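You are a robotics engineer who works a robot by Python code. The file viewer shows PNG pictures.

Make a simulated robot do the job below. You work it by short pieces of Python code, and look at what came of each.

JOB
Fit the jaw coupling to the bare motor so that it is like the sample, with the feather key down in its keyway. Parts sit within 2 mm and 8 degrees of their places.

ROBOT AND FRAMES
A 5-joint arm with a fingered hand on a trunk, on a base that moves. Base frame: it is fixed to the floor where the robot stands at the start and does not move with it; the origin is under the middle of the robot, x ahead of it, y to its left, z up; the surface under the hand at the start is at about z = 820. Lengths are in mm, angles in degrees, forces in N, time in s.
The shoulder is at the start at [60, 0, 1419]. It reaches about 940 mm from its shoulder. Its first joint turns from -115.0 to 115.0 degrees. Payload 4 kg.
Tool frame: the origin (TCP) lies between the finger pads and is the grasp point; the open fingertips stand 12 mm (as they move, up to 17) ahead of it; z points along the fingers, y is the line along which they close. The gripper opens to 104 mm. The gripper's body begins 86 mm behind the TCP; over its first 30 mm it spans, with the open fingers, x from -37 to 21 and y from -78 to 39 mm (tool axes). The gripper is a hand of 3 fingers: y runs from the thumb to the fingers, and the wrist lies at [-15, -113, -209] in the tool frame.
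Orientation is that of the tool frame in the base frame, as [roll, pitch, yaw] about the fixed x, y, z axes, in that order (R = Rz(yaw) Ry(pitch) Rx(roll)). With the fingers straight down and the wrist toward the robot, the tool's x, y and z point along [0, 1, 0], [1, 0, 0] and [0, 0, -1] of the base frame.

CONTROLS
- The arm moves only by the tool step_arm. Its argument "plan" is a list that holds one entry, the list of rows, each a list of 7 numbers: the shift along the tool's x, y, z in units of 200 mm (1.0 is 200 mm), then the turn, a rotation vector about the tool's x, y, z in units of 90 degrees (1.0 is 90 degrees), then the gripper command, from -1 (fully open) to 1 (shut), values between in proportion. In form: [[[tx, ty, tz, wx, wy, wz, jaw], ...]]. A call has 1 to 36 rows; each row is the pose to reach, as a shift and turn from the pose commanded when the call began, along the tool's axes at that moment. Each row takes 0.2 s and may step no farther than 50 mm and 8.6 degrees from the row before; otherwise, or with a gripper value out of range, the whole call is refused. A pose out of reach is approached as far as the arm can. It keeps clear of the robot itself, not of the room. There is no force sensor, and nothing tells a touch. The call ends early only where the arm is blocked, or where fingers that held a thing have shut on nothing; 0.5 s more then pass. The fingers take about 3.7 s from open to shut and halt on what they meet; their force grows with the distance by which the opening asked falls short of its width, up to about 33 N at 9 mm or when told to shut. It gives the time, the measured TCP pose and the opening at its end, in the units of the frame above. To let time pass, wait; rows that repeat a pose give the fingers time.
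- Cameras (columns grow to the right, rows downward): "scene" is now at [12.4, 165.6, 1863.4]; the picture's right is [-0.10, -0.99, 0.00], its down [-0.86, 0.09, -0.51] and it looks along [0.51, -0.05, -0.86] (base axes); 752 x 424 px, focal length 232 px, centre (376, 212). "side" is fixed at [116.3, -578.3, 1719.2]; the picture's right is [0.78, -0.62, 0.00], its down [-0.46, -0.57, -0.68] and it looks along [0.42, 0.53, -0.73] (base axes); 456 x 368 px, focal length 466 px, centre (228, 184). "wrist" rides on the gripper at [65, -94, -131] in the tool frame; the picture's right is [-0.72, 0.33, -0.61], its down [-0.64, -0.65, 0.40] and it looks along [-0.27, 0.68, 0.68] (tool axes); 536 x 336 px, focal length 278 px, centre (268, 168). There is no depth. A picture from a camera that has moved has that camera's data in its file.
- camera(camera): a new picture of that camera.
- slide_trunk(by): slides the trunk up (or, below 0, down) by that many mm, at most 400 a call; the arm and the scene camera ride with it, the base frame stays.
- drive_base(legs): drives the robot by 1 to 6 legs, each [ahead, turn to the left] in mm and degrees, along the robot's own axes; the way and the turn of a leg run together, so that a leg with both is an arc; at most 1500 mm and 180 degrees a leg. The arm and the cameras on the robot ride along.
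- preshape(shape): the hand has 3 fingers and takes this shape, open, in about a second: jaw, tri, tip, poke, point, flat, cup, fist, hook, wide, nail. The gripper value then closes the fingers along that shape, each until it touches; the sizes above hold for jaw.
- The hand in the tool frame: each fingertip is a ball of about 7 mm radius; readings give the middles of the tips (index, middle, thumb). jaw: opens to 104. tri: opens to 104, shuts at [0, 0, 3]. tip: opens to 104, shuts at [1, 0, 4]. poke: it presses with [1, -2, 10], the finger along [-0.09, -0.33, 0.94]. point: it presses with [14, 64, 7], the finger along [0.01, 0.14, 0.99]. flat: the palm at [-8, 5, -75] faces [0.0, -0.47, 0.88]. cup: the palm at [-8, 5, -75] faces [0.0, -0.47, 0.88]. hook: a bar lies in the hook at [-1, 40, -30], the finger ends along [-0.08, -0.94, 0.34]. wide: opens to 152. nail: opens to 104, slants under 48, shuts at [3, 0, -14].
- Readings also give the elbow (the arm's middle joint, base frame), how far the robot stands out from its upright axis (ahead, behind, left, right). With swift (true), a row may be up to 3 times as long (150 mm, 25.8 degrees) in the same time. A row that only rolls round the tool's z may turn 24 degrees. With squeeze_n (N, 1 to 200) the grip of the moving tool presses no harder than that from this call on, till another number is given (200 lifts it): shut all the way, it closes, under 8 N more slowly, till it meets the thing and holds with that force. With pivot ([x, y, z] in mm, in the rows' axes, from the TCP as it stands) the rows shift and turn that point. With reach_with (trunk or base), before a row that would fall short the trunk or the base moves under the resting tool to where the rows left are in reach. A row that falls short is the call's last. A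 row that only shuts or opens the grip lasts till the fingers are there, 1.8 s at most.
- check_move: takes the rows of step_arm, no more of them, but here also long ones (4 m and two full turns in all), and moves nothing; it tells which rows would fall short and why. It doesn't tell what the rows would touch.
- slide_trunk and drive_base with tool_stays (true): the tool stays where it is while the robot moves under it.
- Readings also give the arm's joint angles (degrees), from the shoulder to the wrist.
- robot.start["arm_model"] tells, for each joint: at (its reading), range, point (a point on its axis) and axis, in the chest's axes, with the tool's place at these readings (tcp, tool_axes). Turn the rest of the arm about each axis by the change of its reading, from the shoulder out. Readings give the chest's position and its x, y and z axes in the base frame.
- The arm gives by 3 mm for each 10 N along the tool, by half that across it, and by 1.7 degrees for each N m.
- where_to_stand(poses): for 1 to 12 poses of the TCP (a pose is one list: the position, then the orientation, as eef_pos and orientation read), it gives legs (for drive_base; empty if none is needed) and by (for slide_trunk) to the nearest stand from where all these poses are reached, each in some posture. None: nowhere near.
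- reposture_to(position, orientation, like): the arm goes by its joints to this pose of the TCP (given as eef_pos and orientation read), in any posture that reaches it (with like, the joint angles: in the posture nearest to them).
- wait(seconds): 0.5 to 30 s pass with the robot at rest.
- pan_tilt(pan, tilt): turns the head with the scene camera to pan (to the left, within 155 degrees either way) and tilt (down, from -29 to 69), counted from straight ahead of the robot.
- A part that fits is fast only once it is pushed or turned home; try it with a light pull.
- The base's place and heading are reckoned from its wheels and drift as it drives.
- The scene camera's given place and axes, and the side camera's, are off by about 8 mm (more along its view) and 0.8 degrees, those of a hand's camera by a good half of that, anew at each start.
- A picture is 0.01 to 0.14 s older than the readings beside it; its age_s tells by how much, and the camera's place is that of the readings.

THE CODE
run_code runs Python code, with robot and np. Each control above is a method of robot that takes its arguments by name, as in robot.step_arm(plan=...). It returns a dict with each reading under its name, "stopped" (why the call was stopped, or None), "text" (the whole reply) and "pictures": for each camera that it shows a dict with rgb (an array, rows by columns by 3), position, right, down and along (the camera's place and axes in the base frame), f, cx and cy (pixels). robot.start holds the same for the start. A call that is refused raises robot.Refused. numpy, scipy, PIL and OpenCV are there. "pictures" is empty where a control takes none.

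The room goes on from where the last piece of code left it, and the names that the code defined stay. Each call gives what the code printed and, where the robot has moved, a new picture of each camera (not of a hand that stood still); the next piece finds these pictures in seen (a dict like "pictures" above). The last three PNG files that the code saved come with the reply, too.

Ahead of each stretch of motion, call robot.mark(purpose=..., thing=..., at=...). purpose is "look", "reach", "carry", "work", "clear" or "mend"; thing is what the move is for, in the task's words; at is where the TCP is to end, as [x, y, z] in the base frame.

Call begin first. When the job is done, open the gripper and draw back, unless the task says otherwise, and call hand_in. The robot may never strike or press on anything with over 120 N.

Request:
begin()

```text
The code runs in /workdir/runs/start0.
time_s: 0.0
eef_pos: [279.1, 182.5, 955.7]
orientation: [151.8, -2.7, 125.2]
gripper_width: 103.6
shape: jaw
fingertips: [[6.6, 58.2, 2.6], [-10.3, 59.3, 4.6], [-0.6, -59.4, 1.9]]
joint angles: [-36.4, 96.6, 0.0, 133.3, 0.0, -115.2, 3.0]
elbow: [329.3, 196.2, 1343.9]
trunk travel left (down, up): [-932.0, 58.0]
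robot x, y, heading: [1.1, 4.4, -0.1]
stands out: [412.0, 286.0, 326.0, 326.0]
chest position: [0.3, 0.4, 1418.7]
chest axes: [[1.0, 0.0, 0.0], [0.0, 1.0, -0.0002], [0.0, 0.0002, 1.0]]
head pan, tilt: [-6.0, 59.3]
at 0 s; pictures: scene, wrist, side
```

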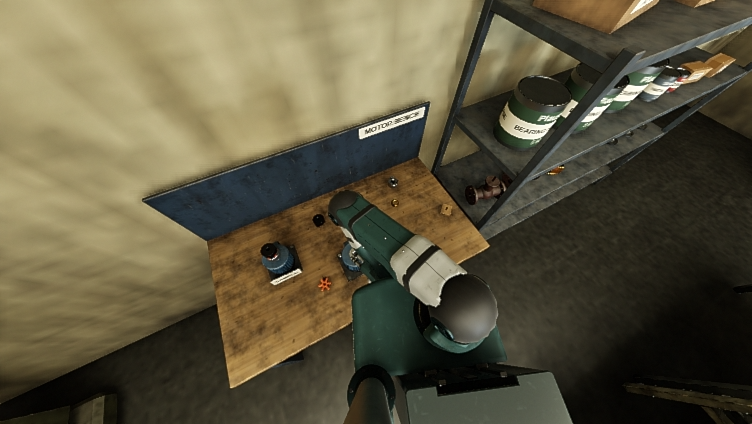

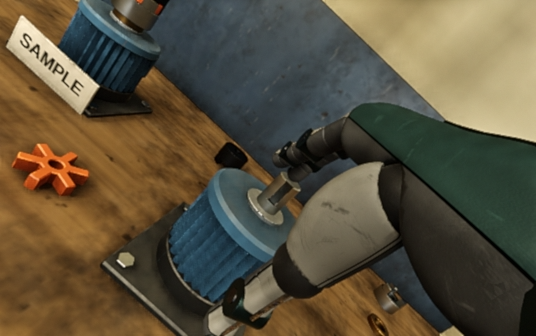

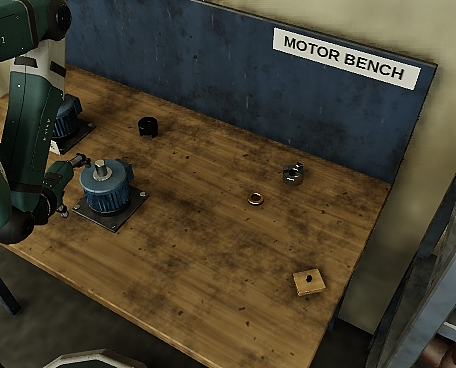

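```python
import numpy as np, json
from PIL import Image
s=robot.start
for k,v in s.items():
    if k not in('pictures',): print(k,':',v)
for k,p in s['pictures'].items():
    print(k,{a:(b if a!='rgb' else b.shape) for a,b in p.items()})
def crop(p,box,sc,name):
    im=Image.fromarray(p['rgb'] if isinstance(p,dict) else p).crop(box)
    im=im.resize((int(im.width*sc),int(im.height*sc)),Image.BICUBIC); im.save(name)
P0=s['pictures']
crop(P0['scene'],(200,140,500,340),4,'a.png')
crop(P0['side'],(30,80,350,320),4,'b.png')
crop(P0['wrist'],(0,0,536,336),2.5,'c.png')
```

```text
stopped : None
text : time_s: 0.0
eef_pos: [279.1, 182.5, 955.7]
orientation: [151.8, -2.7, 125.2]
gripper_width: 103.6
shape: jaw
fingertips: [[6.6, 58.2, 2.6], [-10.3, 59.3, 4.6], [-0.6, -59.4, 1.9]]
joint angles: [-36.4, 96.6, 0.0, 133.3, 0.0, -115.2, 3.0]
elbow: [329.3, 196.2, 1343.9]
trunk travel left (down, up): [-932.0, 58.0]
robot x, y, heading: [1.1, 4.4, -0.1]
stands out: [412.0, 286.0, 326.0, 326.0]
chest position: [0.3, 0.4, 1418.7]
chest axes: [[1.0, 0.0, 0.0], [0.0, 1.0, -0.0002], [0.0, 0.0002, 1.0]]
head pan, tilt: [-6.0, 59.3]
time_s : 0.0
eef_pos : [279.1, 182.5, 955.7]
orientation : [151.8, -2.7, 125.2]
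gripper_width : 103.6
shape : jaw
fingertips : [[6.6, 58.2, 2.6], [-10.3, 59.3, 4.6], [-0.6, -59.4, 1.9]]
joint angles : [-36.4, 96.6, 0.0, 133.3, 0.0, -115.2, 3.0]
elbow : [329.3, 196.2, 1343.9]
trunk travel left (down, up) : [-932.0, 58.0]
robot x, y, heading : [1.1, 4.4, -0.1]
stands out : [412.0, 286.0, 326.0, 326.0]
chest position : [0.3, 0.4, 1418.7]
chest axes : [[1.0, 0.0, 0.0], [0.0, 1.0, -0.0002], [0.0, 0.0002, 1.0]]
head pan, tilt : [-6.0, 59.3]
arm_model : {'at': [-36.45, 96.62, 0.0, 133.29, 0.0, -115.17, 3.02], 'range': [[-112.0, 112.0], [-18.0, 155.0], [0.0, 0.0], [2.0, 147.0], [0.0, 0.0], [-115.0, 115.0], [-172.0, 172.0]], 'point': [[60.0, -0.2, -99.9], [60.0, -0.2, 0.1], [141.3, 59.9, -11.7], [327.7, 197.5, -76.2], [277.2, 160.2, -177.8], [128.8, 50.6, -333.1], [179.9, 88.4, -362.4]], 'axis': [[0.0, 0.0002, -1.0], [-0.5941, 0.8044, 0.0001], [0.0, 0.0, 0.0], [-0.5941, 0.8044, 0.0001], [0.0, 0.0, 0.0], [-0.5941, 0.8044, 0.0001], [0.7305, 0.5396, -0.4186]], 'slides': [False, False, False, False, False, False, False], 'tcp': [279.1, 182.7, -462.9], 'tool_axes': [[-0.5755, 0.8164, 0.048], [0.7332, 0.4891, 0.4724], [0.3622, 0.307, -0.8801]]}
scene {'position': array([  12.4,  165.6, 1863.4]), 'right': array([-1.041e-01, -9.946e-01,  2.000e-04]), 'down': array([-0.8551,  0.0895, -0.5107]), 'along': array([ 0.5079, -0.0533, -0.8598]), 'f': 232.0, 'cx': 376.0, 'cy': 212.0, 'age_s': 0.094, 'rgb': (424, 752, 3)}
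wrist {'position': array([ 124.5,  151. , 1030.3]), 'right': array([ 0.4321, -0.6156,  0.659 ]), 'down': array([ 0.0349, -0.7188, -0.6943]), 'along': array([ 0.9011,  0.323 , -0.2891]), 'f': 278.4, 'cx': 268.0, 'cy': 168.0, 'age_s': 0.095, 'rgb': (336, 536, 3)}
side {'position': array([ 116.3, -578.3, 1719.2]), 'right': array([ 0.7821, -0.6231,  0.    ]), 'down': array([-0.4568, -0.5733, -0.6802]), 'along': array([ 0.4238,  0.532 , -0.733 ]), 'f': 465.8, 'cx': 228.0, 'cy': 184.0, 'age_s': 0.12, 'rgb': (368, 456, 3)}
at 0 s; pictures: a.png, b.png, c.png
```

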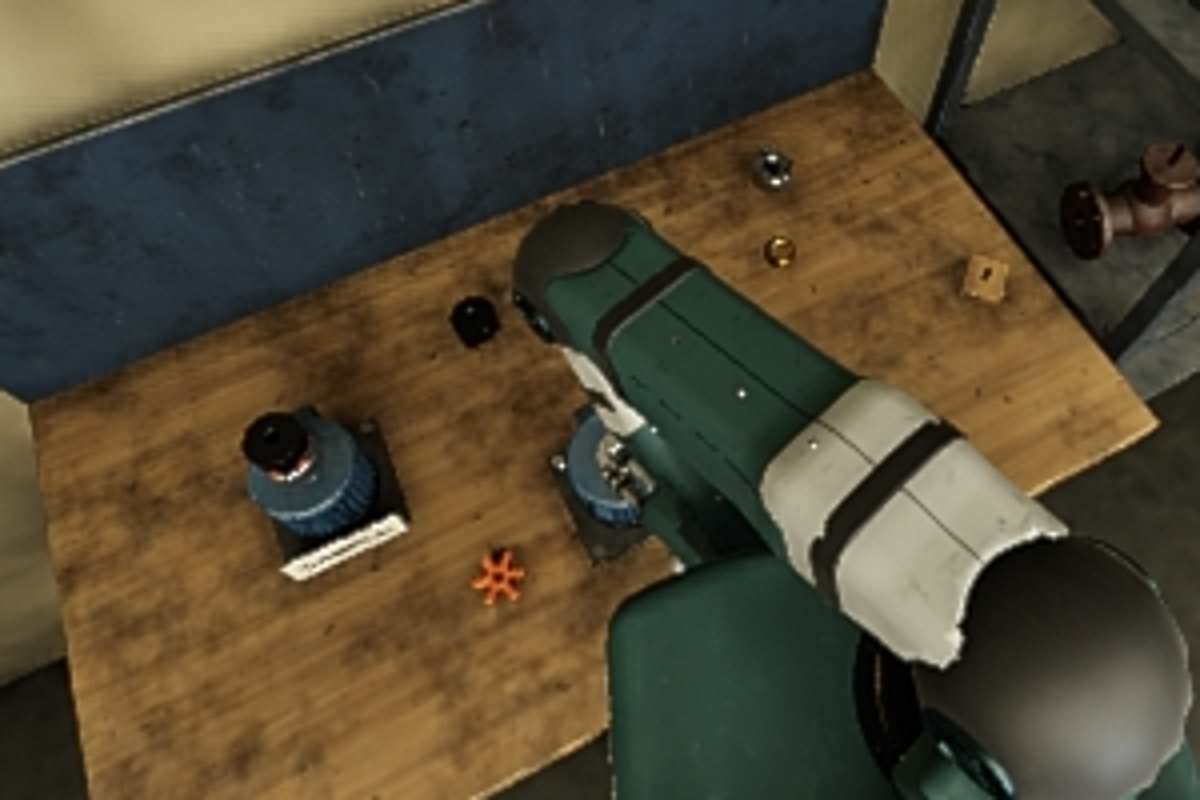

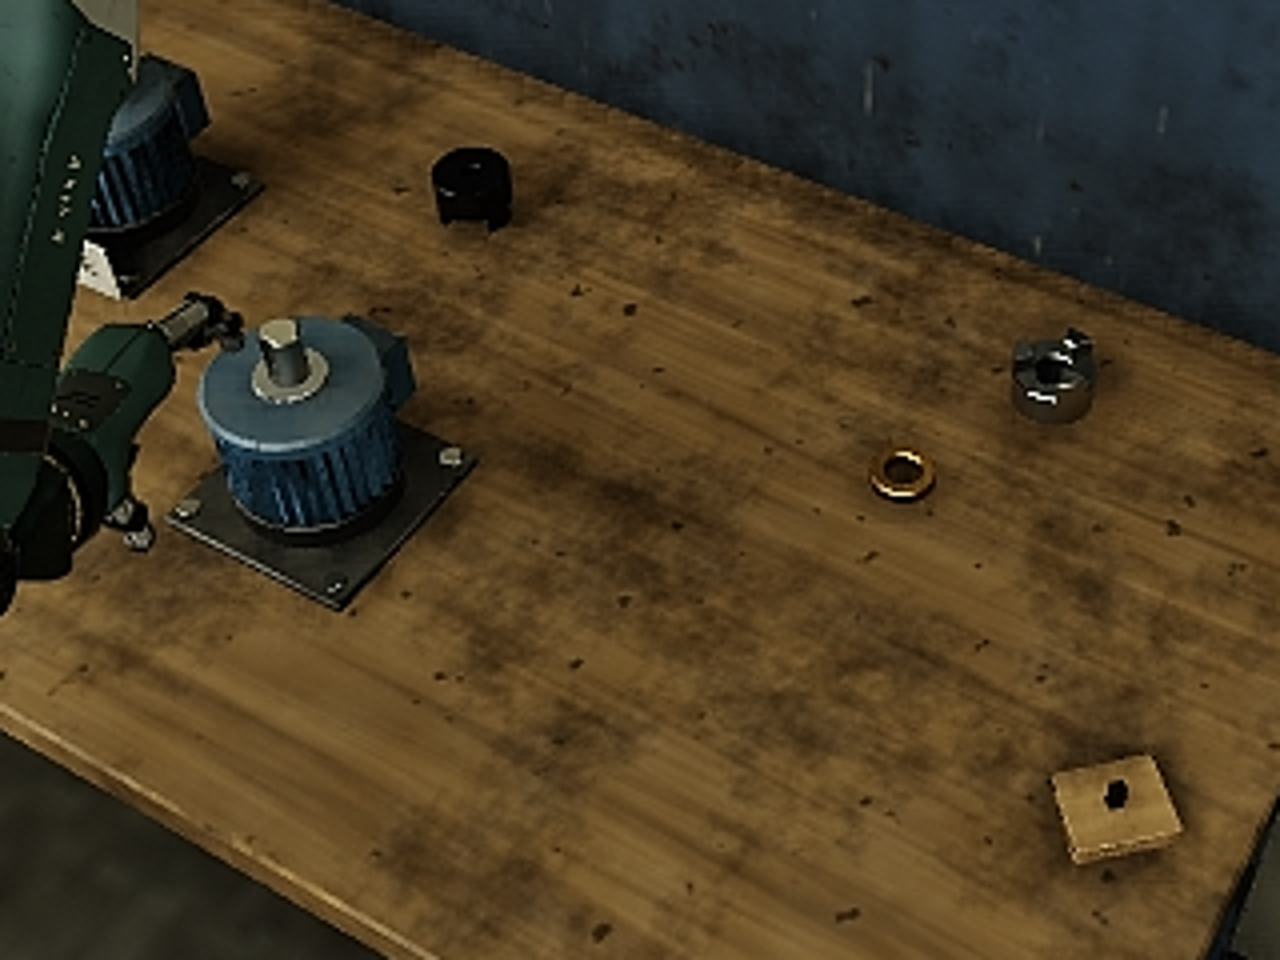

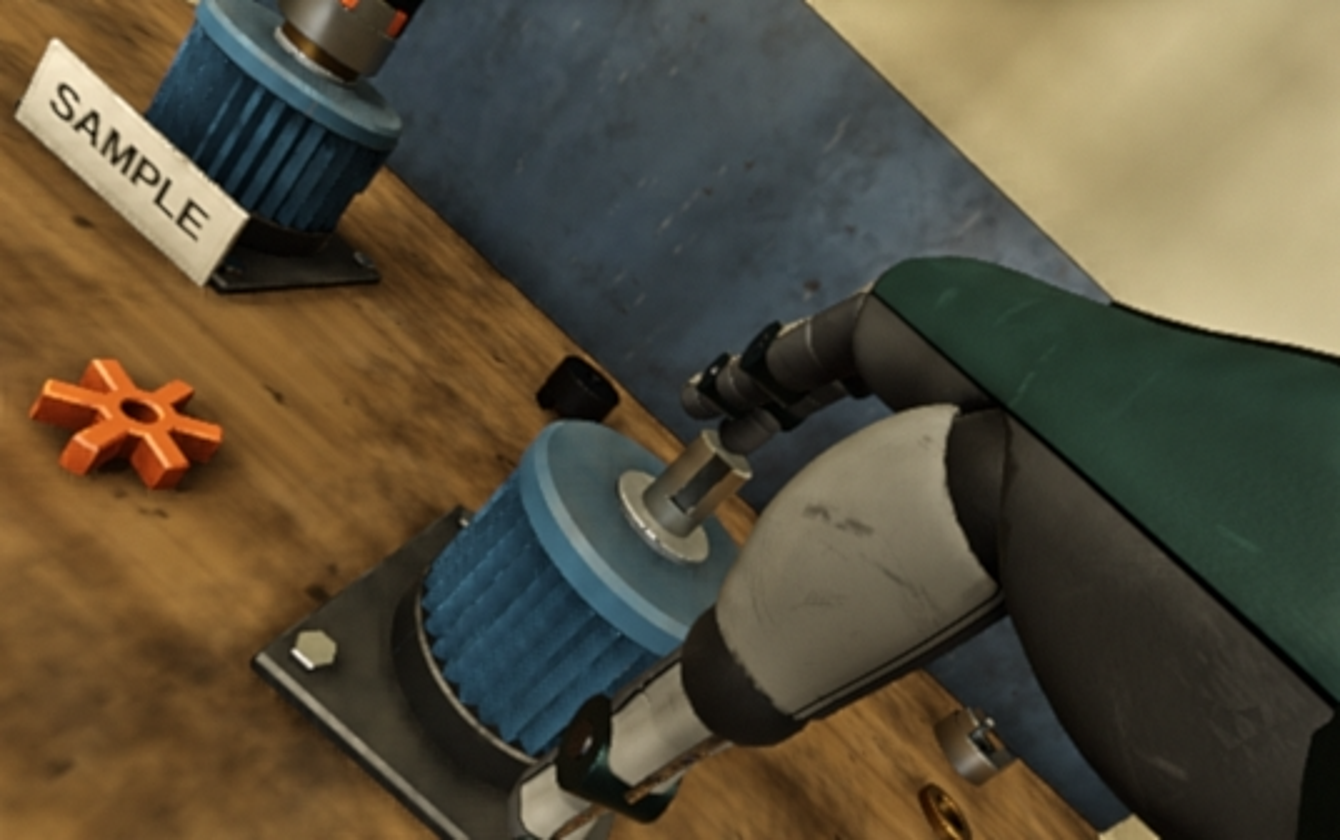

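```python
from scipy.spatial.transform import Rotation as Rot
from scipy.optimize import least_squares
import cv2
np.set_printoptions(precision=2,suppress=True,linewidth=160)
def ray(p,u,v):
    d=p['along']+p['right']*(u-p['cx'])/p['f']+p['down']*(v-p['cy'])/p['f']
    return np.array(p['position'],float),d/np.linalg.norm(d)
def onz(p,u,v,z):
    o,d=ray(p,u,v); return o+d*(z-o[2])/d[2]
def proj(p,X):
    X=np.asarray(X,float)-p['position']
    z=X@p['along']
    return np.stack([p['cx']+p['f']*(X@p['right'])/z,p['cy']+p['f']*(X@p['down'])/z],-1)
def tri(obs):
    A=np.zeros((3,3));b=np.zeros(3)
    for p,u,v in obs:
        o,d=ray(p,u,v);M=np.eye(3)-np.outer(d,d);A+=M;b+=M@o
    X=np.linalg.solve(A,b)
    return X,[np.round(proj(p,X)-[u,v],1) for p,u,v in obs]
sc=lambda x,y:(P0['scene'],200+x/4,140+y/4)
sd=lambda x,y:(P0['side'],30+x/4,80+y/4)
wr=lambda x,y:(P0['wrist'],x/2.5,y/2.5)
print('black',tri([sc(474,318),sd(472,178),wr(580,388)]))
print('steel',tri([sc(772,168),sd(1053,380),wr(973,745)]))
print('ring',tri([sc(780,251),sd(902,472),wr(945,812)]))
print('key',tri([sc(986,273),sd(1116,793)]))
print('spider',tri([sc(498,576),wr(138,410)]))
print('shaft top',tri([sd(279,331),wr(727,453)]))
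print('collar',tri([sd(290,374),wr(665,515)]))
print('bolt',tri([sd(187,508),wr(313,648),sc(600,550)]))
print('sample bolt',tri([sd(241,178),wr(361,257),sc(367,428)]))
for n,q in dict(backleft=(207,241),frontleft=(231,387),frontright=(489,247),backright=(418,157)).items(): print(n,onz(P0['scene'],*q,820))
for q in [(0,257),(140,320),(392,183),(312,366)]: print(onz(P0['side'],*q,820))
ims={c:[robot.camera(camera=c)['pictures'][c] for i in range(4)] for c in['side','scene','wrist']}
for c in ims: print(c,np.abs(ims[c][0]['rgb'].astype(float)-ims[c][1]['rgb']).mean())
```

```text
black (array([596.56, 394.43, 839.28]), [array([0. , 1.3]), array([ 1.4, -1.4]), array([ 0.3, -0.1])])
steel (array([793.15, -15.13, 833.81]), [array([0.7, 1.6]), array([ 2. , -2.2]), array([-0.9, -1.7])])
ring (array([665.95,  -7.67, 822.68]), [array([0.5, 1.2]), array([ 1.5, -1.7]), array([-0.8, -1.5])])
key (array([ 597.57, -264.61,  835.03]), [array([0.2, 1.1]), array([ 1.7, -2. ])])
spider (array([282.05, 367.48, 818.37]), [array([-0.4,  0.7]), array([4., 1.])])
shaft top (array([364.22, 211.26, 961.06]), [array([-0.2, -0.4]), array([-0.1,  1.1])])
collar (array([363.52, 210.89, 926.42]), [array([-0.2, -0.5]), array([-0.1,  1.3])])
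bolt (array([295.11, 251.27, 819.89]), [array([ 1.9, -1.4]), array([ 0., -1.]), array([0.3, 1.4])])
sample bolt (array([468.63, 521.94, 824.05]), [array([ 0.4, -1.7]), array([1. , 1.8]), array([-0.1,  1.2])])
backleft [550.99 936.36 820.  ]
frontleft [-47.97 698.41 820.  ]
frontright [ 377.96 -418.32  820.  ]
backright [ 989.52 -193.99  820.  ]
[ 83.51 221.88 820.  ]
[ 254.01 -112.74  820.  ]
[ 976.91 -192.52  820.  ]
[ 464.14 -402.17  820.  ]
side 0.7919705854309688
scene 0.7982026963736116
wrist 4.755080623667378
at 0 s; pictures: none, as the robot has not moved
```

```python
def snap(c,n=10):
    L=[robot.camera(camera=c)['pictures'][c] for i in range(n)]
    p=dict(L[-1]); p['f32']=np.mean([l['rgb'].astype(np.float32) for l in L],0); p['rgb']=np.clip(p['f32']+.5,0,255).astype(np.uint8)
    return p
def zoom(p,box,sc,name=None,gamma=1.0,gain=1.0):
    a=p.get('f32',p['rgb']).astype(np.float32)[box[1]:box[3],box[0]:box[2]]
    a=cv2.resize(a,None,fx=sc,fy=sc,interpolation=cv2.INTER_CUBIC)
    a=np.clip(255*(np.clip(a*gain,0,255)/255)**gamma,0,255).astype(np.uint8)
    if name: Image.fromarray(a).save(name)
    return a
W0=snap('wrist',16);S0=snap('side',6);C0=snap('scene',6)
zoom(W0,(230,150,320,240),10,'a.png',0.8)
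Image.fromarray(np.vstack([np.hstack([zoom(S0,(273,154,313,194),12,None,.6),zoom(S0,(128,107,168,147),12,None,.45)]),np.hstack([zoom(S0,(289,262,329,302),12,None,.6),zoom(S0,(82,150,122,190),12,None,.8)])])).save('b.png')
Image.fromarray(np.vstack([np.hstack([zoom(W0,(95,0,175,60),8,None,.7),zoom(W0,(10,135,90,195),8,None,.8)]),np.hstack([zoom(W0,(192,125,272,185),8,None,.5),zoom(W0,(345,276,425,336),8,None,.7)])])).save('c.png')
```

```text
at 0 s; pictures: a.png, b.png, c.png
```

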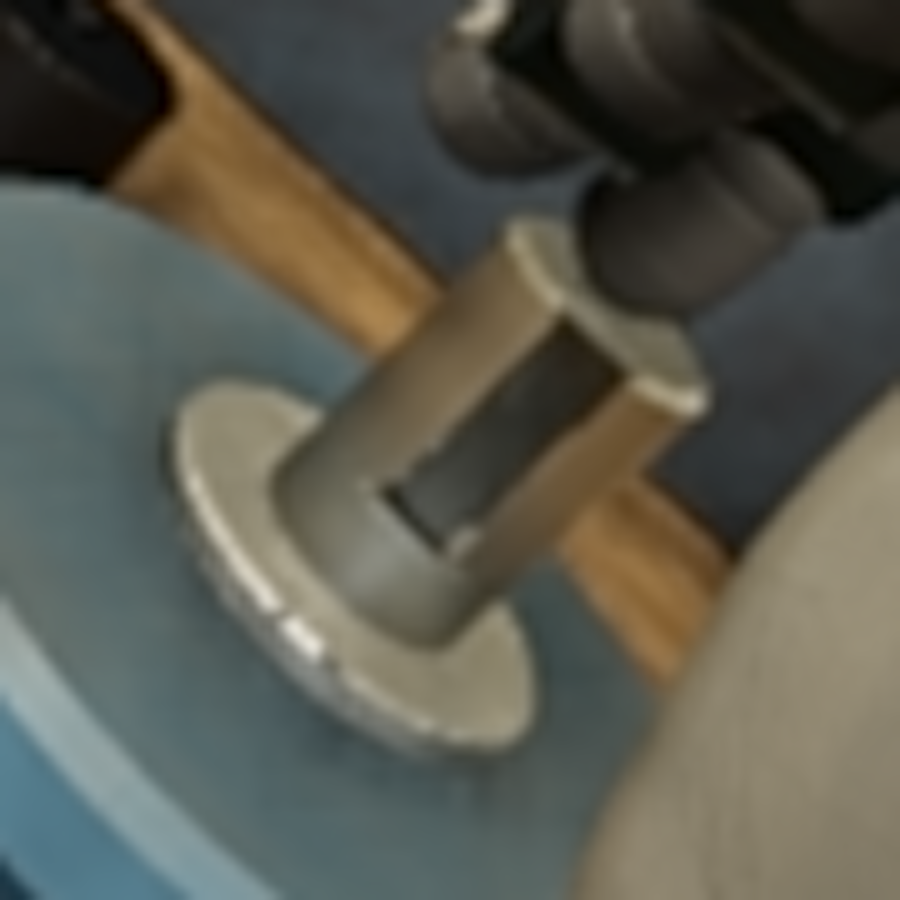

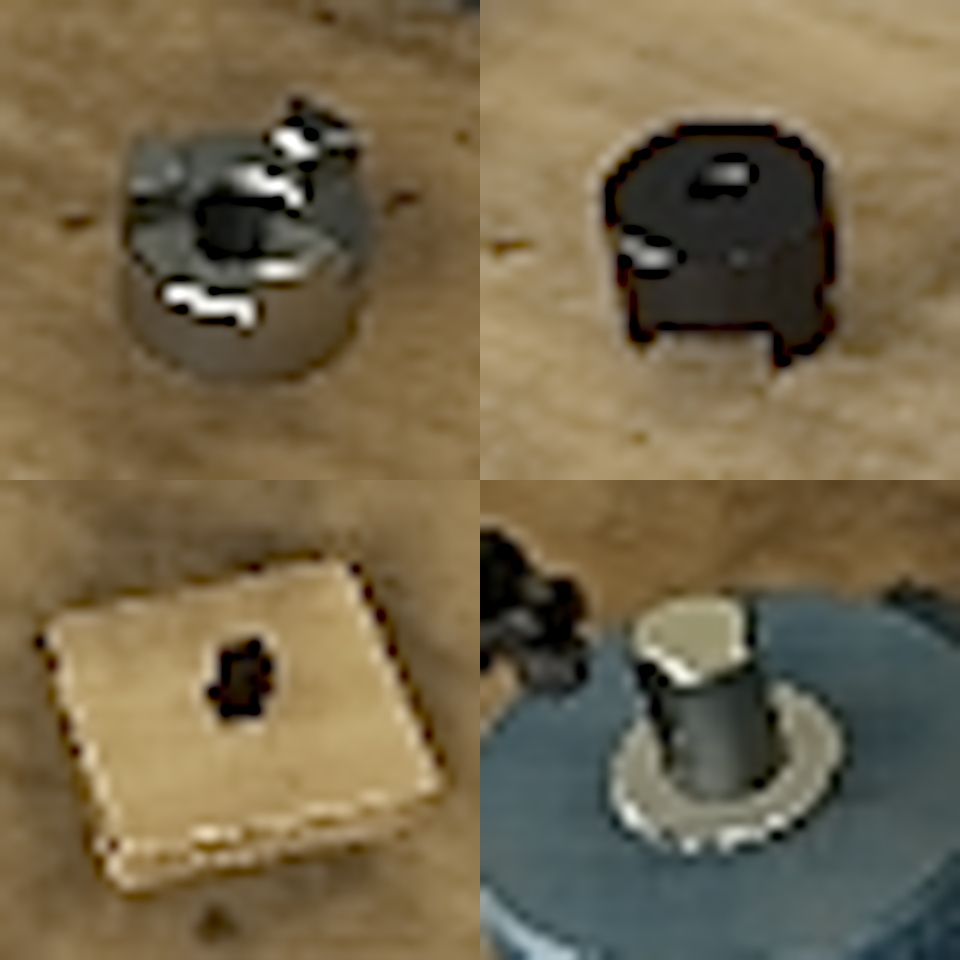

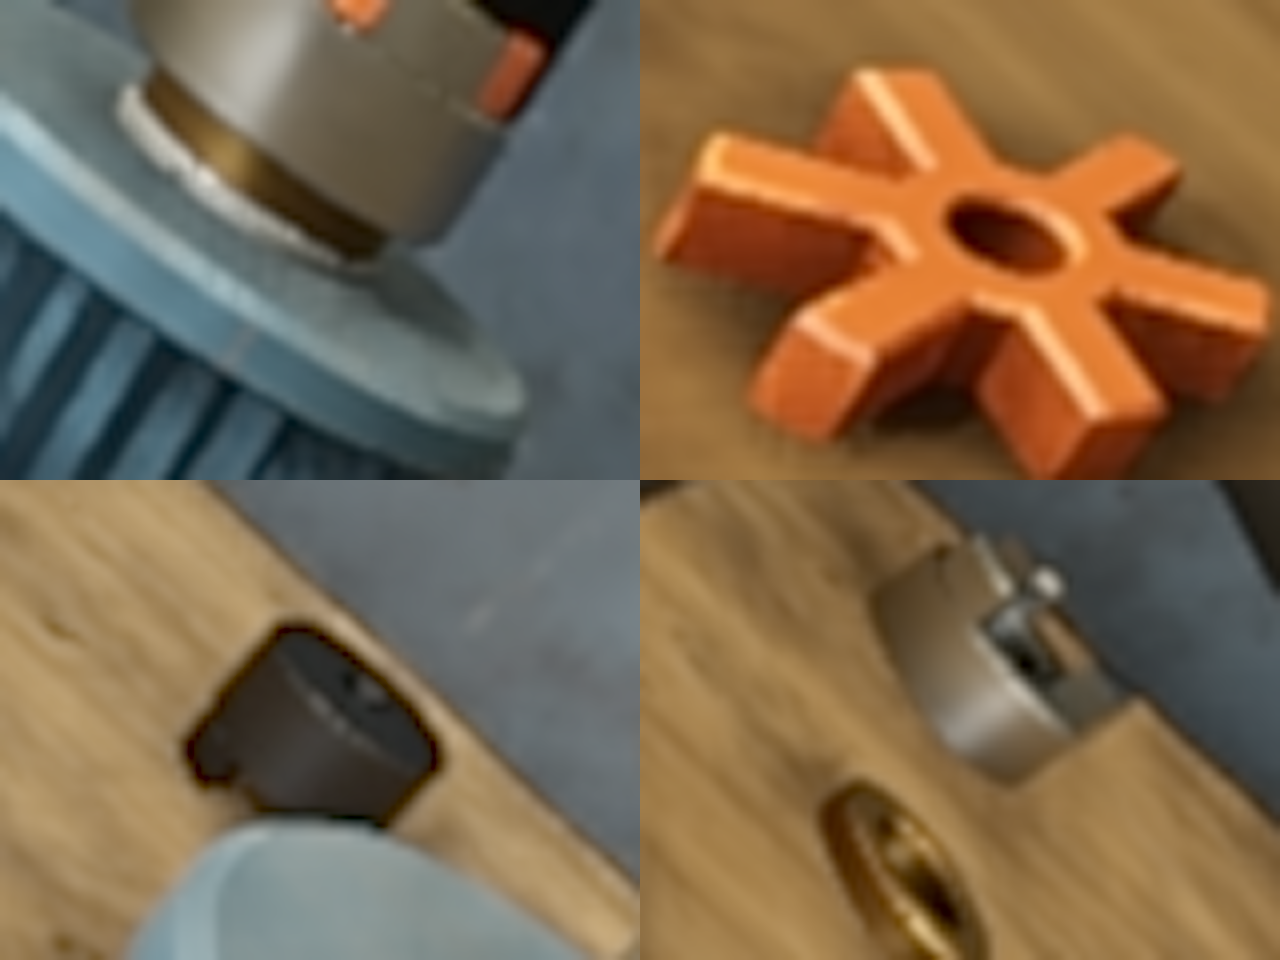

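```python
AM=robot.start['arm_model']
q0=np.array(AM['at']);PT=np.array(AM['point']);AX=np.array(AM['axis']);RNG=np.array(AM['range'])
R0=np.array(AM['tool_axes']).T; u_,_,v_=np.linalg.svd(R0);R0=u_@v_
T0=np.array(AM['tcp']);ACT=[0,1,3,5,6]
def fk_chest(q):
    p=T0.copy();R=R0.copy()
    for i in ACT[::-1]:
        a=AX[i]/np.linalg.norm(AX[i]);r=Rot.from_rotvec(a*np.radians(q[i]-q0[i])).as_matrix()
        p=PT[i]+r@(p-PT[i]);R=r@R
    return p,R
def chest(st): return np.array(st['chest position']),np.array(st['chest axes']).T
def fk(q,st):
    c,C=chest(st);p,R=fk_chest(q);return c+C@p,C@R
def pose(st): return np.array(st['eef_pos'],float),Rot.from_euler('xyz',st['orientation'],degrees=True).as_matrix()
ST=robot.start
print(fk(q0,ST),pose(ST))
a_tool=R0.T@AX[6]; w_tool=R0.T@(PT[5]-T0); print('roll axis in tool',a_tool*100,'wrist',w_tool, R0.T@(PT[6]-T0), 'pitch axis in tool',R0.T@AX[5]*100)
ang=lambda v:np.degrees(np.arctan2(v[1],v[0]))
# key block
cs=[onz(S0,289+x/12-.0,262+(y-480)/12,832) for x,y in[(50,622),(345,562),(440,785),(122,858)]]
print(np.array(cs),[ (round(ang(cs[(i+1)%4]-cs[i]),1),round(np.linalg.norm(cs[(i+1)%4]-cs[i]),1)) for i in range(4)])
# spider arm tips (top)
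c=onz(W0,10+(1008-640)/8,135+235/8,830)
for x,y in[(712,160),(897,72),(1150,152),(1265,308),(1132,415),(835,340)]:
    X=onz(W0,10+(x-640)/8,135+y/8,830);print('spider',c,round(ang(X-c),1),round(np.linalg.norm(X-c),1))
# steel hub jaws
J=[onz(S0,273+x/12,154+y/12,850) for x,y in[(158,165),(315,135),(285,265)]];c=np.mean(J,0);print(c,[(round(ang(j-c)),round(np.linalg.norm(j-c))) for j in J])
# plate
cs=[onz(*sd(x,y),826) for x,y in[(165,519),(340,603),(477,457)]];print(cs,ang(cs[1]-cs[0]),ang(cs[2]-cs[1]),np.linalg.norm(cs[1]-cs[0]),np.linalg.norm(cs[2]-cs[1]))
p,R=pose(ST); print('cam in tool',R.T@(W0['position']-p),[R.T@W0[k]*100 for k in('right','down','along')])
```

```text
(array([279.4 , 183.01, 955.76]), array([[-0.58,  0.73,  0.36],
       [ 0.82,  0.49,  0.31],
       [ 0.05,  0.47, -0.88]])) (array([279.1, 182.5, 955.7]), array([[-0.58,  0.73,  0.36],
       [ 0.82,  0.49,  0.31],
       [ 0.05,  0.47, -0.88]]))
roll axis in tool [ 0.01 60.18 79.87] wrist [ -15.12 -113.5  -209.23] [ -15.08  -71.38 -153.33] pitch axis in tool [99.86 -4.21  3.17]
[[ 573.28 -235.14  832.  ]
 [ 624.98 -259.89  832.  ]
 [ 604.42 -303.25  832.  ]
 [ 549.42 -278.2   832.  ]] [(np.float64(-25.6), np.float64(57.3)), (np.float64(-115.4), np.float64(48.0)), (np.float64(155.5), np.float64(60.4)), (np.float64(61.0), np.float64(49.2))]
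spider [270.93 356.23 830.  ] 159.1 26.7
spider [270.93 356.23 830.  ] 96.1 26.8
spider [270.93 356.23 830.  ] 37.0 26.6
spider [270.93 356.23 830.  ] -24.0 27.1
spider [270.93 356.23 830.  ] -83.6 28.2
spider [270.93 356.23 830.  ] -142.3 27.3
[786.19 -15.18 850.  ] [(122, 21), (8, 22), (-117, 24)]
[array([273.19, 244.65, 826.  ]), array([326.12, 119.1 , 826.  ]), array([452.49, 167.73, 826.  ])] -67.14189456963226 21.04825846105782 136.24596624575975 135.40444213059595
cam in tool [  66.82  -93.54 -131.32] [array([-72.02,  32.63, -61.22]), array([-63.95, -65.42,  40.37]), array([-26.88,  68.22,  67.98])]
at 0 s; pictures: none, as the robot has not moved
```

```python
a_tool/=np.linalg.norm(a_tool)
RD=np.array([[0,1,0],[1,0,0],[0,0,-1.]])
Rz=lambda d:Rot.from_euler('z',d,degrees=True).as_matrix()
Ry=lambda d:Rot.from_euler('y',d,degrees=True).as_matrix()
def shoulder(st):
    c,C=chest(st);return c+C@np.array([60,-.2,0])
def Rloc(b,r): return Ry(-b)@RD@Rot.from_rotvec(a_tool*np.radians(r)).as_matrix()
def orient(p,b=0,r=0,sh=None):
    sh=shoulder(ST) if sh is None else sh
    L=Rloc(b,r);off=-(L@w_tool)[1];d=np.array(p[:2])-sh[:2]
    psi=ang(d)-np.degrees(np.arcsin(off/np.linalg.norm(d)))
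    return Rz(psi)@L
def br(R):
    a=R@a_tool;psi=ang(a);b=np.degrees(np.arctan2(np.hypot(a[0],a[1]),-a[2])-np.arctan2(a_tool[1],a_tool[2]))
    r=np.degrees(Rot.from_matrix((Rz(psi)@Rloc(b,0)).T@R).as_rotvec()@a_tool)
    return psi,b,r
g_of=lambda w:float(np.clip(1-2*w/104,-1,1))
GR=-1.0
def path(wps,vmax=40,blend=25,wmax=6.5):
    # wps: list of (x,y,z,b,r); rounded corners, eased speed
    W=np.array(wps,float);wt=np.array([1,1,1,vmax/wmax,vmax/wmax])
    pts=[W[0]]
    for i in range(1,len(W)-1):
        l0=np.linalg.norm((W[i]-W[i-1])[:3]);l1=np.linalg.norm((W[i+1]-W[i])[:3])
        A=W[i]+(W[i-1]-W[i])*min(.5,blend/max(l0,1e-6));B=W[i]+(W[i+1]-W[i])*min(.5,blend/max(l1,1e-6))
        for t in np.linspace(0,1,12): pts.append((1-t)**2*A+2*t*(1-t)*W[i]+t*t*B)
    pts.append(W[-1]);pts=np.array(pts)
    s=np.r_[0,np.cumsum(np.linalg.norm(np.diff(pts,axis=0)*wt,axis=1))]
    n=max(2,int(np.ceil(s[-1]/vmax))+2)
    v=np.minimum(1,np.minimum(np.arange(1,n+1),np.arange(n,0,-1))/3.);u=np.cumsum(v)/v.sum()*s[-1]
    return np.stack([np.interp(u,s,pts[:,k]) for k in range(5)],1)
def mkrows(P,g,base=None):
    p0,Rc=base if base is not None else pose(ST)
    rows=[]
    for i,w in enumerate(P):
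        R=orient(w[:3],w[3],w[4]);gi=g[i] if hasattr(g,'__len__') else g
        rows.append([*map(float,Rc.T@(w[:3]-p0)/200),*map(float,np.degrees(Rot.from_matrix(Rc.T@R).as_rotvec())/90),float(gi)])
    return rows
def here():
    p,R=pose(ST);_,b,r=br(R);return [*p,b,r]
def show(st=None):
    st=st or ST;p,R=pose(st)
    print('t',st['time_s'],'stop',st['stopped'],'tcp',p,'psi,b,r',np.round(br(R),2),'w',st['gripper_width'],'tips',st['fingertips'],'q',st['joint angles'],'chest',st['chest position'],'base',st['robot x, y, heading'])
def full(w): return list(w)+[0,0][:5-len(w)]
def go(wps,w=None,vmax=40,blend=25,check=False,**kw):
    global ST,GR
    P=path([here()]+[full(x) for x in wps],vmax,blend)
    g=GR if w is None else g_of(w)
    rows=mkrows(P,g)
    if check: print(len(rows),robot.check_move(plan=[rows])['text']);return
    ST=robot.step_arm(plan=[rows],**kw);GR=g;show();print('err',pose(ST)[0]-P[-1,:3])
VIEWS=[]
def look(name,n=12):
    p=snap('wrist',n);p['st']={k:v for k,v in ST.items() if k!='pictures'};p['name']=name;p['epoch']=EPOCH;VIEWS.append(p);return p
EPOCH=0
W0['st']={k:v for k,v in ST.items() if k!='pictures'};W0['name']='start';W0['epoch']=0;VIEWS.append(W0)
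print(here(), Rot.from_matrix(orient(here()[:3],*here()[3:]).T@pose(ST)[1]).magnitude()*57.3)
go([(300,140,1020,20,2),(660,-8,1020)],w=62,blend=40,check=True)
print(robot.camera(camera='wrist').keys())
```

```text
[np.float64(279.1), np.float64(182.5), np.float64(955.7), np.float64(28.229537989438807), np.float64(2.9751917043006255)] 0.05586282609923433
15 would fall short: row 4 (row 4: joint 3 at its end (1 is at the shoulder); short by 9.0 mm and 1.0 degrees; another posture of the arm reaches the last pose; with reach_with the robot looks for a place from which the rows are in reach)
fingertips at the last pose, as now bent (base frame): [[718.0, -4.0, 1017.0], [718.0, -21.0, 1016.0], [601.0, -6.0, 1018.0]]
dict_keys(['stopped', 'text', 'taken', 'pictures'])
at 0 s; pictures: scene, wrist, side
```

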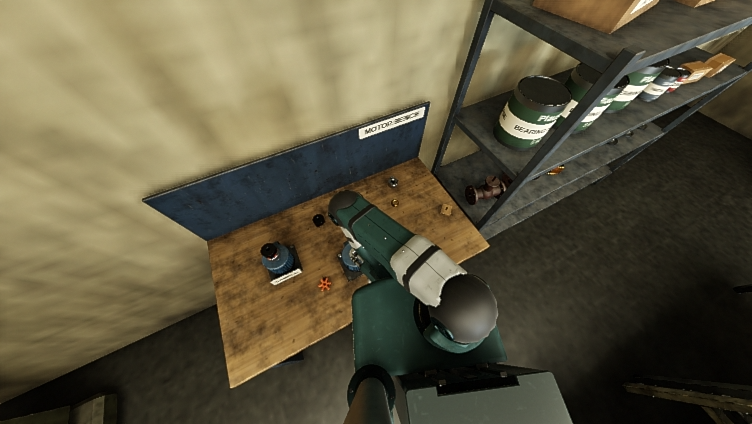

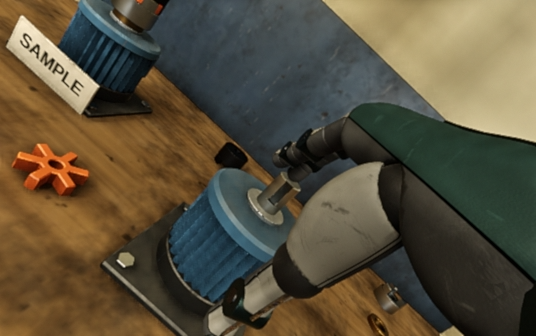

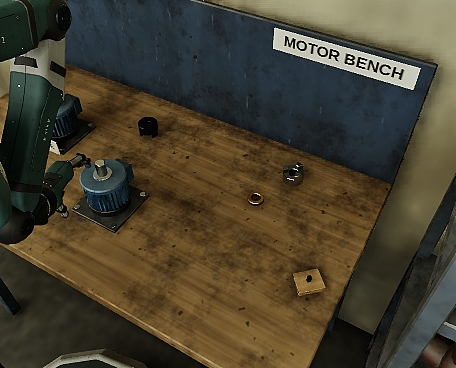

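```python
def wdist(P,sh=None):
    sh=shoulder(ST) if sh is None else sh
    return np.array([np.linalg.norm(np.array(w[:3])+orient(w[:3],w[3],w[4],sh)@w_tool-sh) for w in map(full,P)])
wp=[(305,135,1000,26,2),(480,30,975,8,0),(660,-8,915,0,0)]
P=path([here()]+wp,40,50);print(wdist(P))
r=robot.check_move(plan=[mkrows(P,g_of(62))]);print(r['text'])
for w in P[:8]:
    R=orient(w[:3],w[3],w[4]);print(w[:3]+R@np.array([6,58,3]),w[:3]+R@np.array([0,-59,3]))
```

```text
[334.54 316.47 299.35 298.26 306.34 318.85 335.61 357.18 385.36 418.8  454.94 492.01 529.84 555.42 568.31]
every row is in reach
fingertips at the last pose, as now bent (base frame): [[718.0, -4.0, 912.0], [718.0, -21.0, 911.0], [601.0, -5.0, 913.0]]
[325.08 207.06 988.24] [240.53 147.28 933.45]
[ 336.7   187.64 1003.18] [247.93 132.85 949.86]
[ 361.81  158.99 1015.4 ] [266.22 112.82 965.87]
[ 392.48  135.07 1013.82] [290.94  96.96 969.52]
[ 423.46  114.28 1007.02] [317.34  83.16 968.35]
[ 453.91   93.88 1000.02] [344.23  69.15 967.1 ]
[483.89  73.81 992.98] [371.51  54.83 965.9 ]
[514.07  54.73 985.45] [399.73  40.78 964.09]
at 0 s; pictures: scene, wrist, side
```

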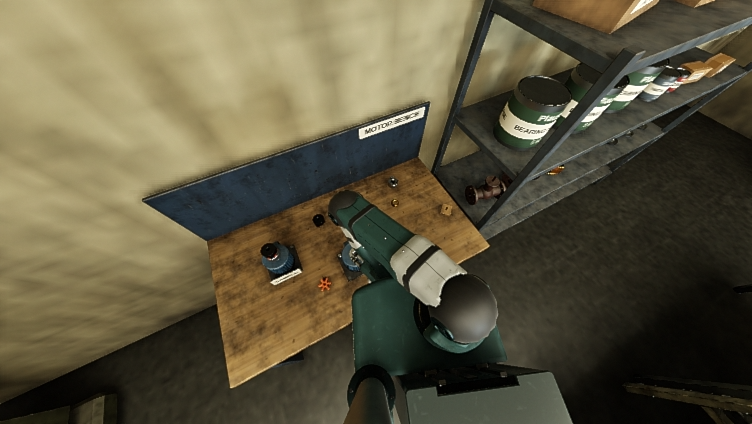

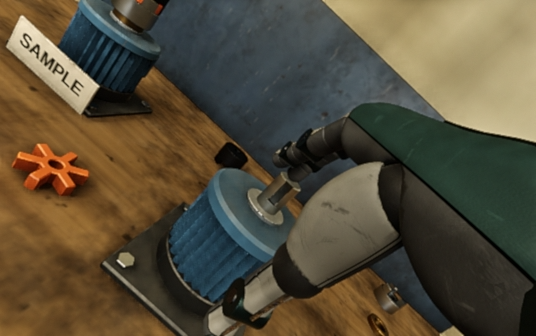

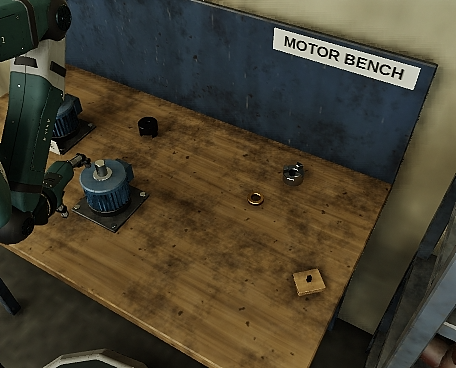

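```python
robot.mark(purpose='reach',thing='brass spacer ring',at=[660,-8,835])
go(wp,w=62,blend=50)
V1=look('ring_hi');zoom(V1,(0,0,536,336),2.5,'a.png',.85)
S1=snap('side',4);C1=snap('scene',4)
zoom(S1,(0,50,200,250),5,'b.png',.7);zoom(C1,(230,190,390,310),7,'c.png',.7)
```

```text
t 3.5 stop None tcp [660.1  -8.6 915.7] psi,b,r [-2.23  0.1  -0.16] w 61.1 tips [[6.9, 38.3, 3.8], [-11.1, 36.4, 3.4], [-0.5, -39.8, 3.2]] q [2.3, 78.4, 0.0, 83.2, 0.0, -18.6, -0.2] chest [0.4, 0.3, 1418.7] base [1.1, 4.4, -0.1]
err [ 0.1 -0.6  0.7]
at 3 s; pictures: scene, wrist, side, a.png, b.png, c.png
```

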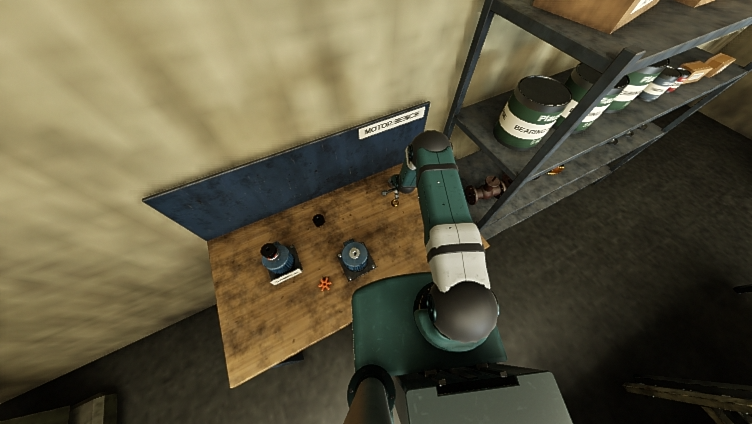

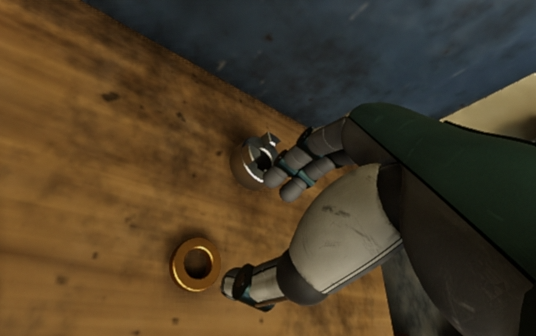

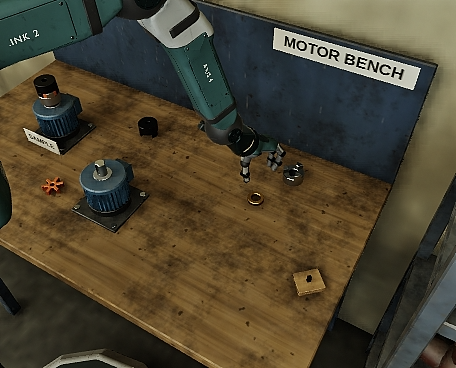

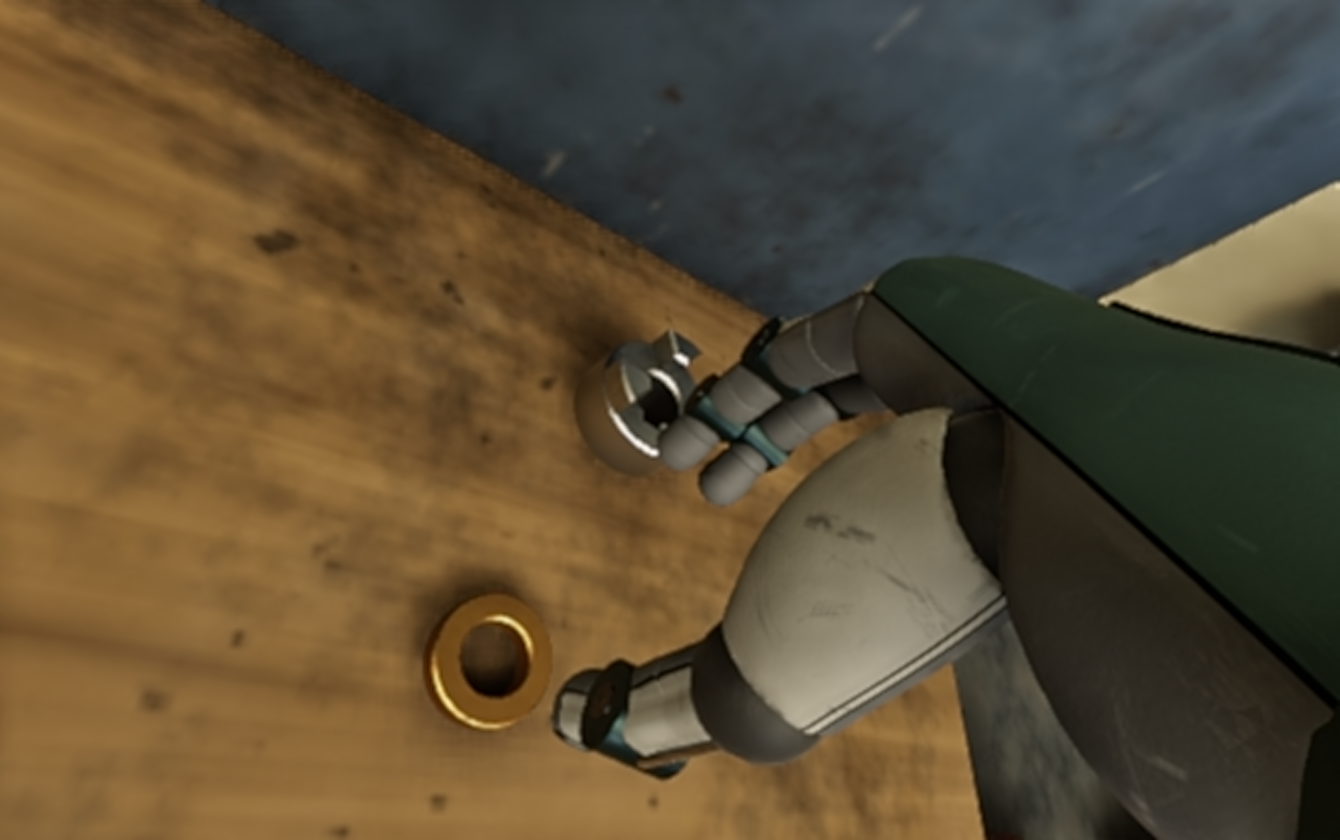

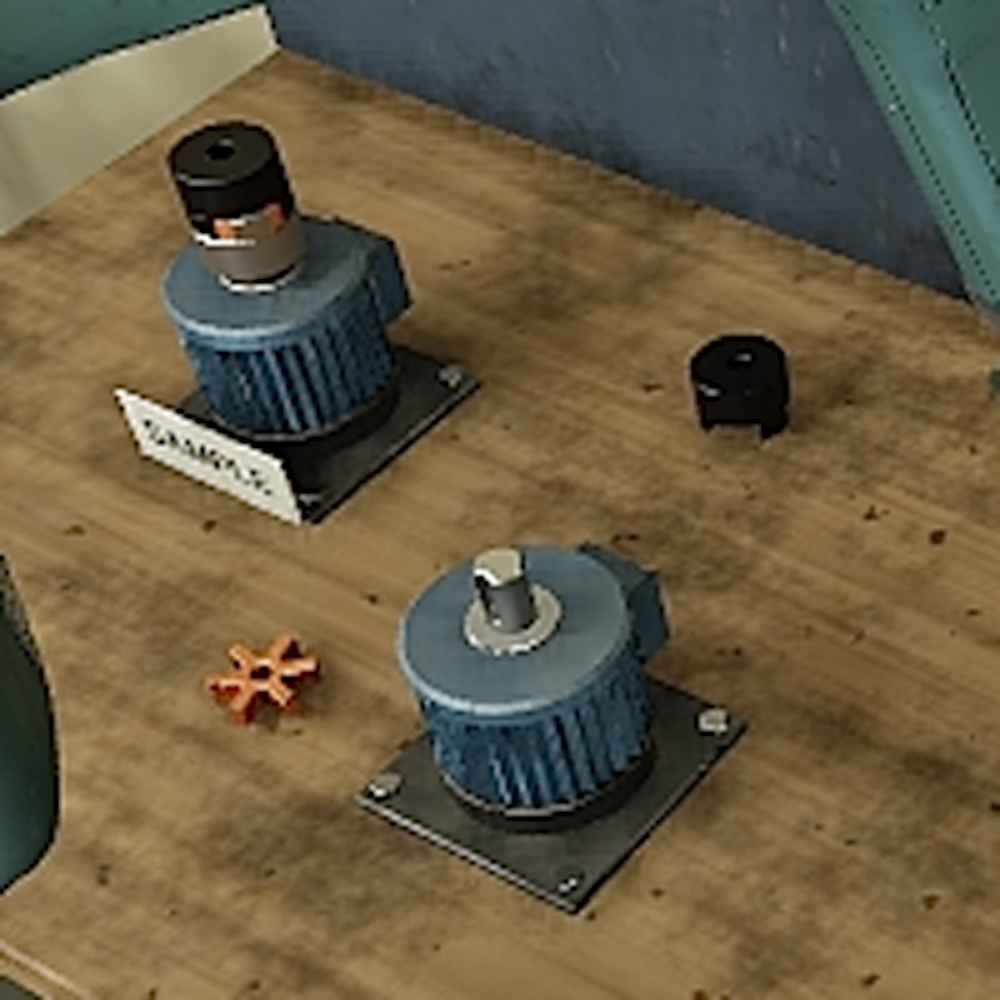

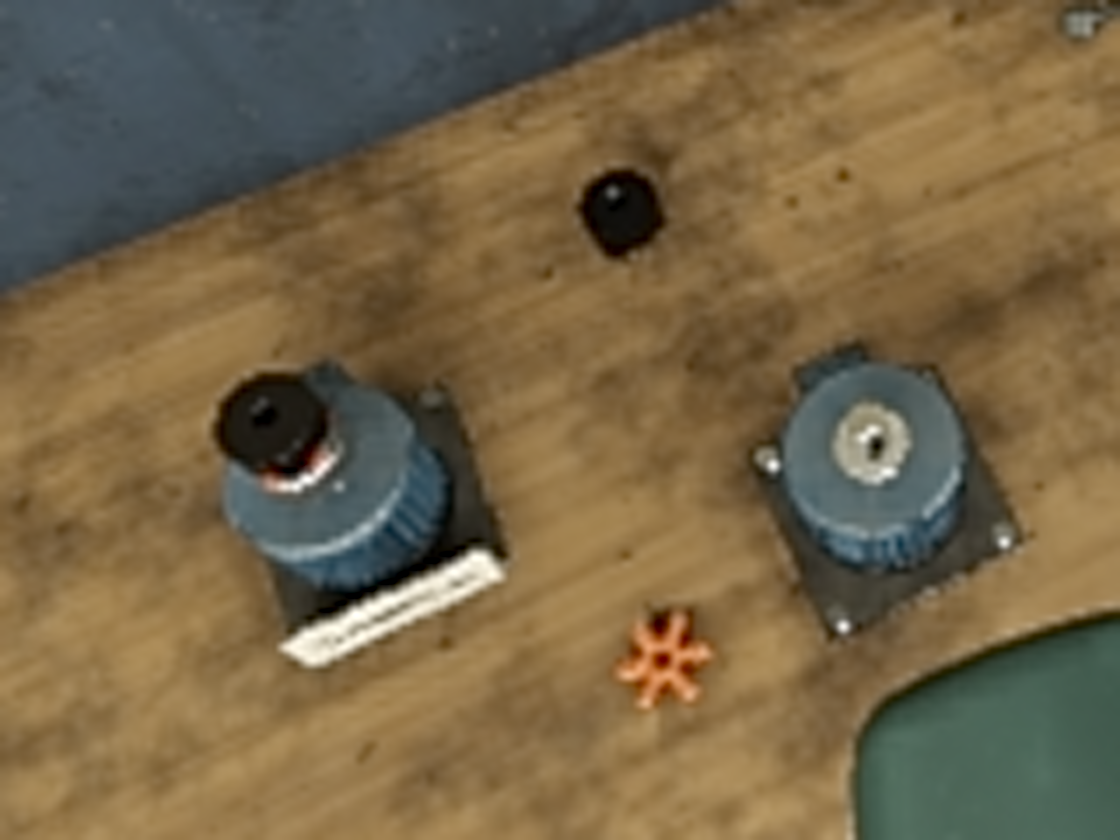

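```python
def circ(c,r,n=72,a0=0,a1=360):
    t=np.radians(np.linspace(a0,a1,n));return np.array(c,float)+np.stack([r*np.cos(t),r*np.sin(t),0*t],1)
def overlay(p,box,sc,curves=(),pts=(),name=None,gamma=.8,uvs=(),gain=1.):
    a=np.ascontiguousarray(zoom(p,box,sc,None,gamma,gain))
    cols=[(0,255,0),(255,0,255),(0,255,255),(255,255,0),(255,60,60),(80,120,255)]
    for i,c in enumerate(curves):
        uv=(proj(p,c)-box[:2])*sc-.5
        cv2.polylines(a,[np.round(uv*16).astype(np.int32)],False,cols[i%6],1,cv2.LINE_AA,4)
    for X,r in pts:
        uv=(proj(p,sil(p,X,r))-box[:2])*sc-.5
        cv2.polylines(a,[np.round(uv*16).astype(np.int32)],True,(255,0,0),1,cv2.LINE_AA,4)
    for uv in uvs:
        uv=(np.array(uv)-box[:2])*sc-.5;cv2.circle(a,tuple(np.round(uv).astype(int).tolist()),2,(255,0,0),-1)
    if name:Image.fromarray(a).save(name)
    return a
def sil(p,X,r,n=48):
    d=X-p['position'];D=np.linalg.norm(d);d=d/D;e1=p['right']-d*(d@p['right']);e1/=np.linalg.norm(e1);e2=np.cross(d,e1)
    t=np.linspace(0,2*np.pi,n,endpoint=False)
    return X-d*r*r/D+r*np.sqrt(1-r*r/D/D)*(np.outer(np.cos(t),e1)+np.outer(np.sin(t),e2))
def tips(st):
    p,R=pose(st);return [p+R@np.array(t) for t in st['fingertips']]
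overlay(V1,(160,120,330,320),6,[],[(t,7) for t in tips(ST)],'a.png')
zoom(V1,(222,122,292,198),14,'b.png',.6)
zoom(V1,(160,228,232,300),14,'c.png',.7)
print(onz(V1,196,263.5,828))
for V in (W0,V1):
    p,R=pose(V['st']); print('cam in tool',R.T@(V['position']-p),[R.T@V[k]*100 for k in('right','down','along')])
```

```text
[650.57 -11.46 828.  ]
cam in tool [  66.82  -93.54 -131.32] [array([-72.02,  32.63, -61.22]), array([-63.95, -65.42,  40.37]), array([-26.88,  68.22,  67.98])]
cam in tool [  65.36  -94.14 -132.48] [array([-71.86,  32.67, -61.39]), array([-64.11, -65.29,  40.32]), array([-26.91,  68.33,  67.88])]
at 3 s; pictures: a.png, b.png, c.png
```

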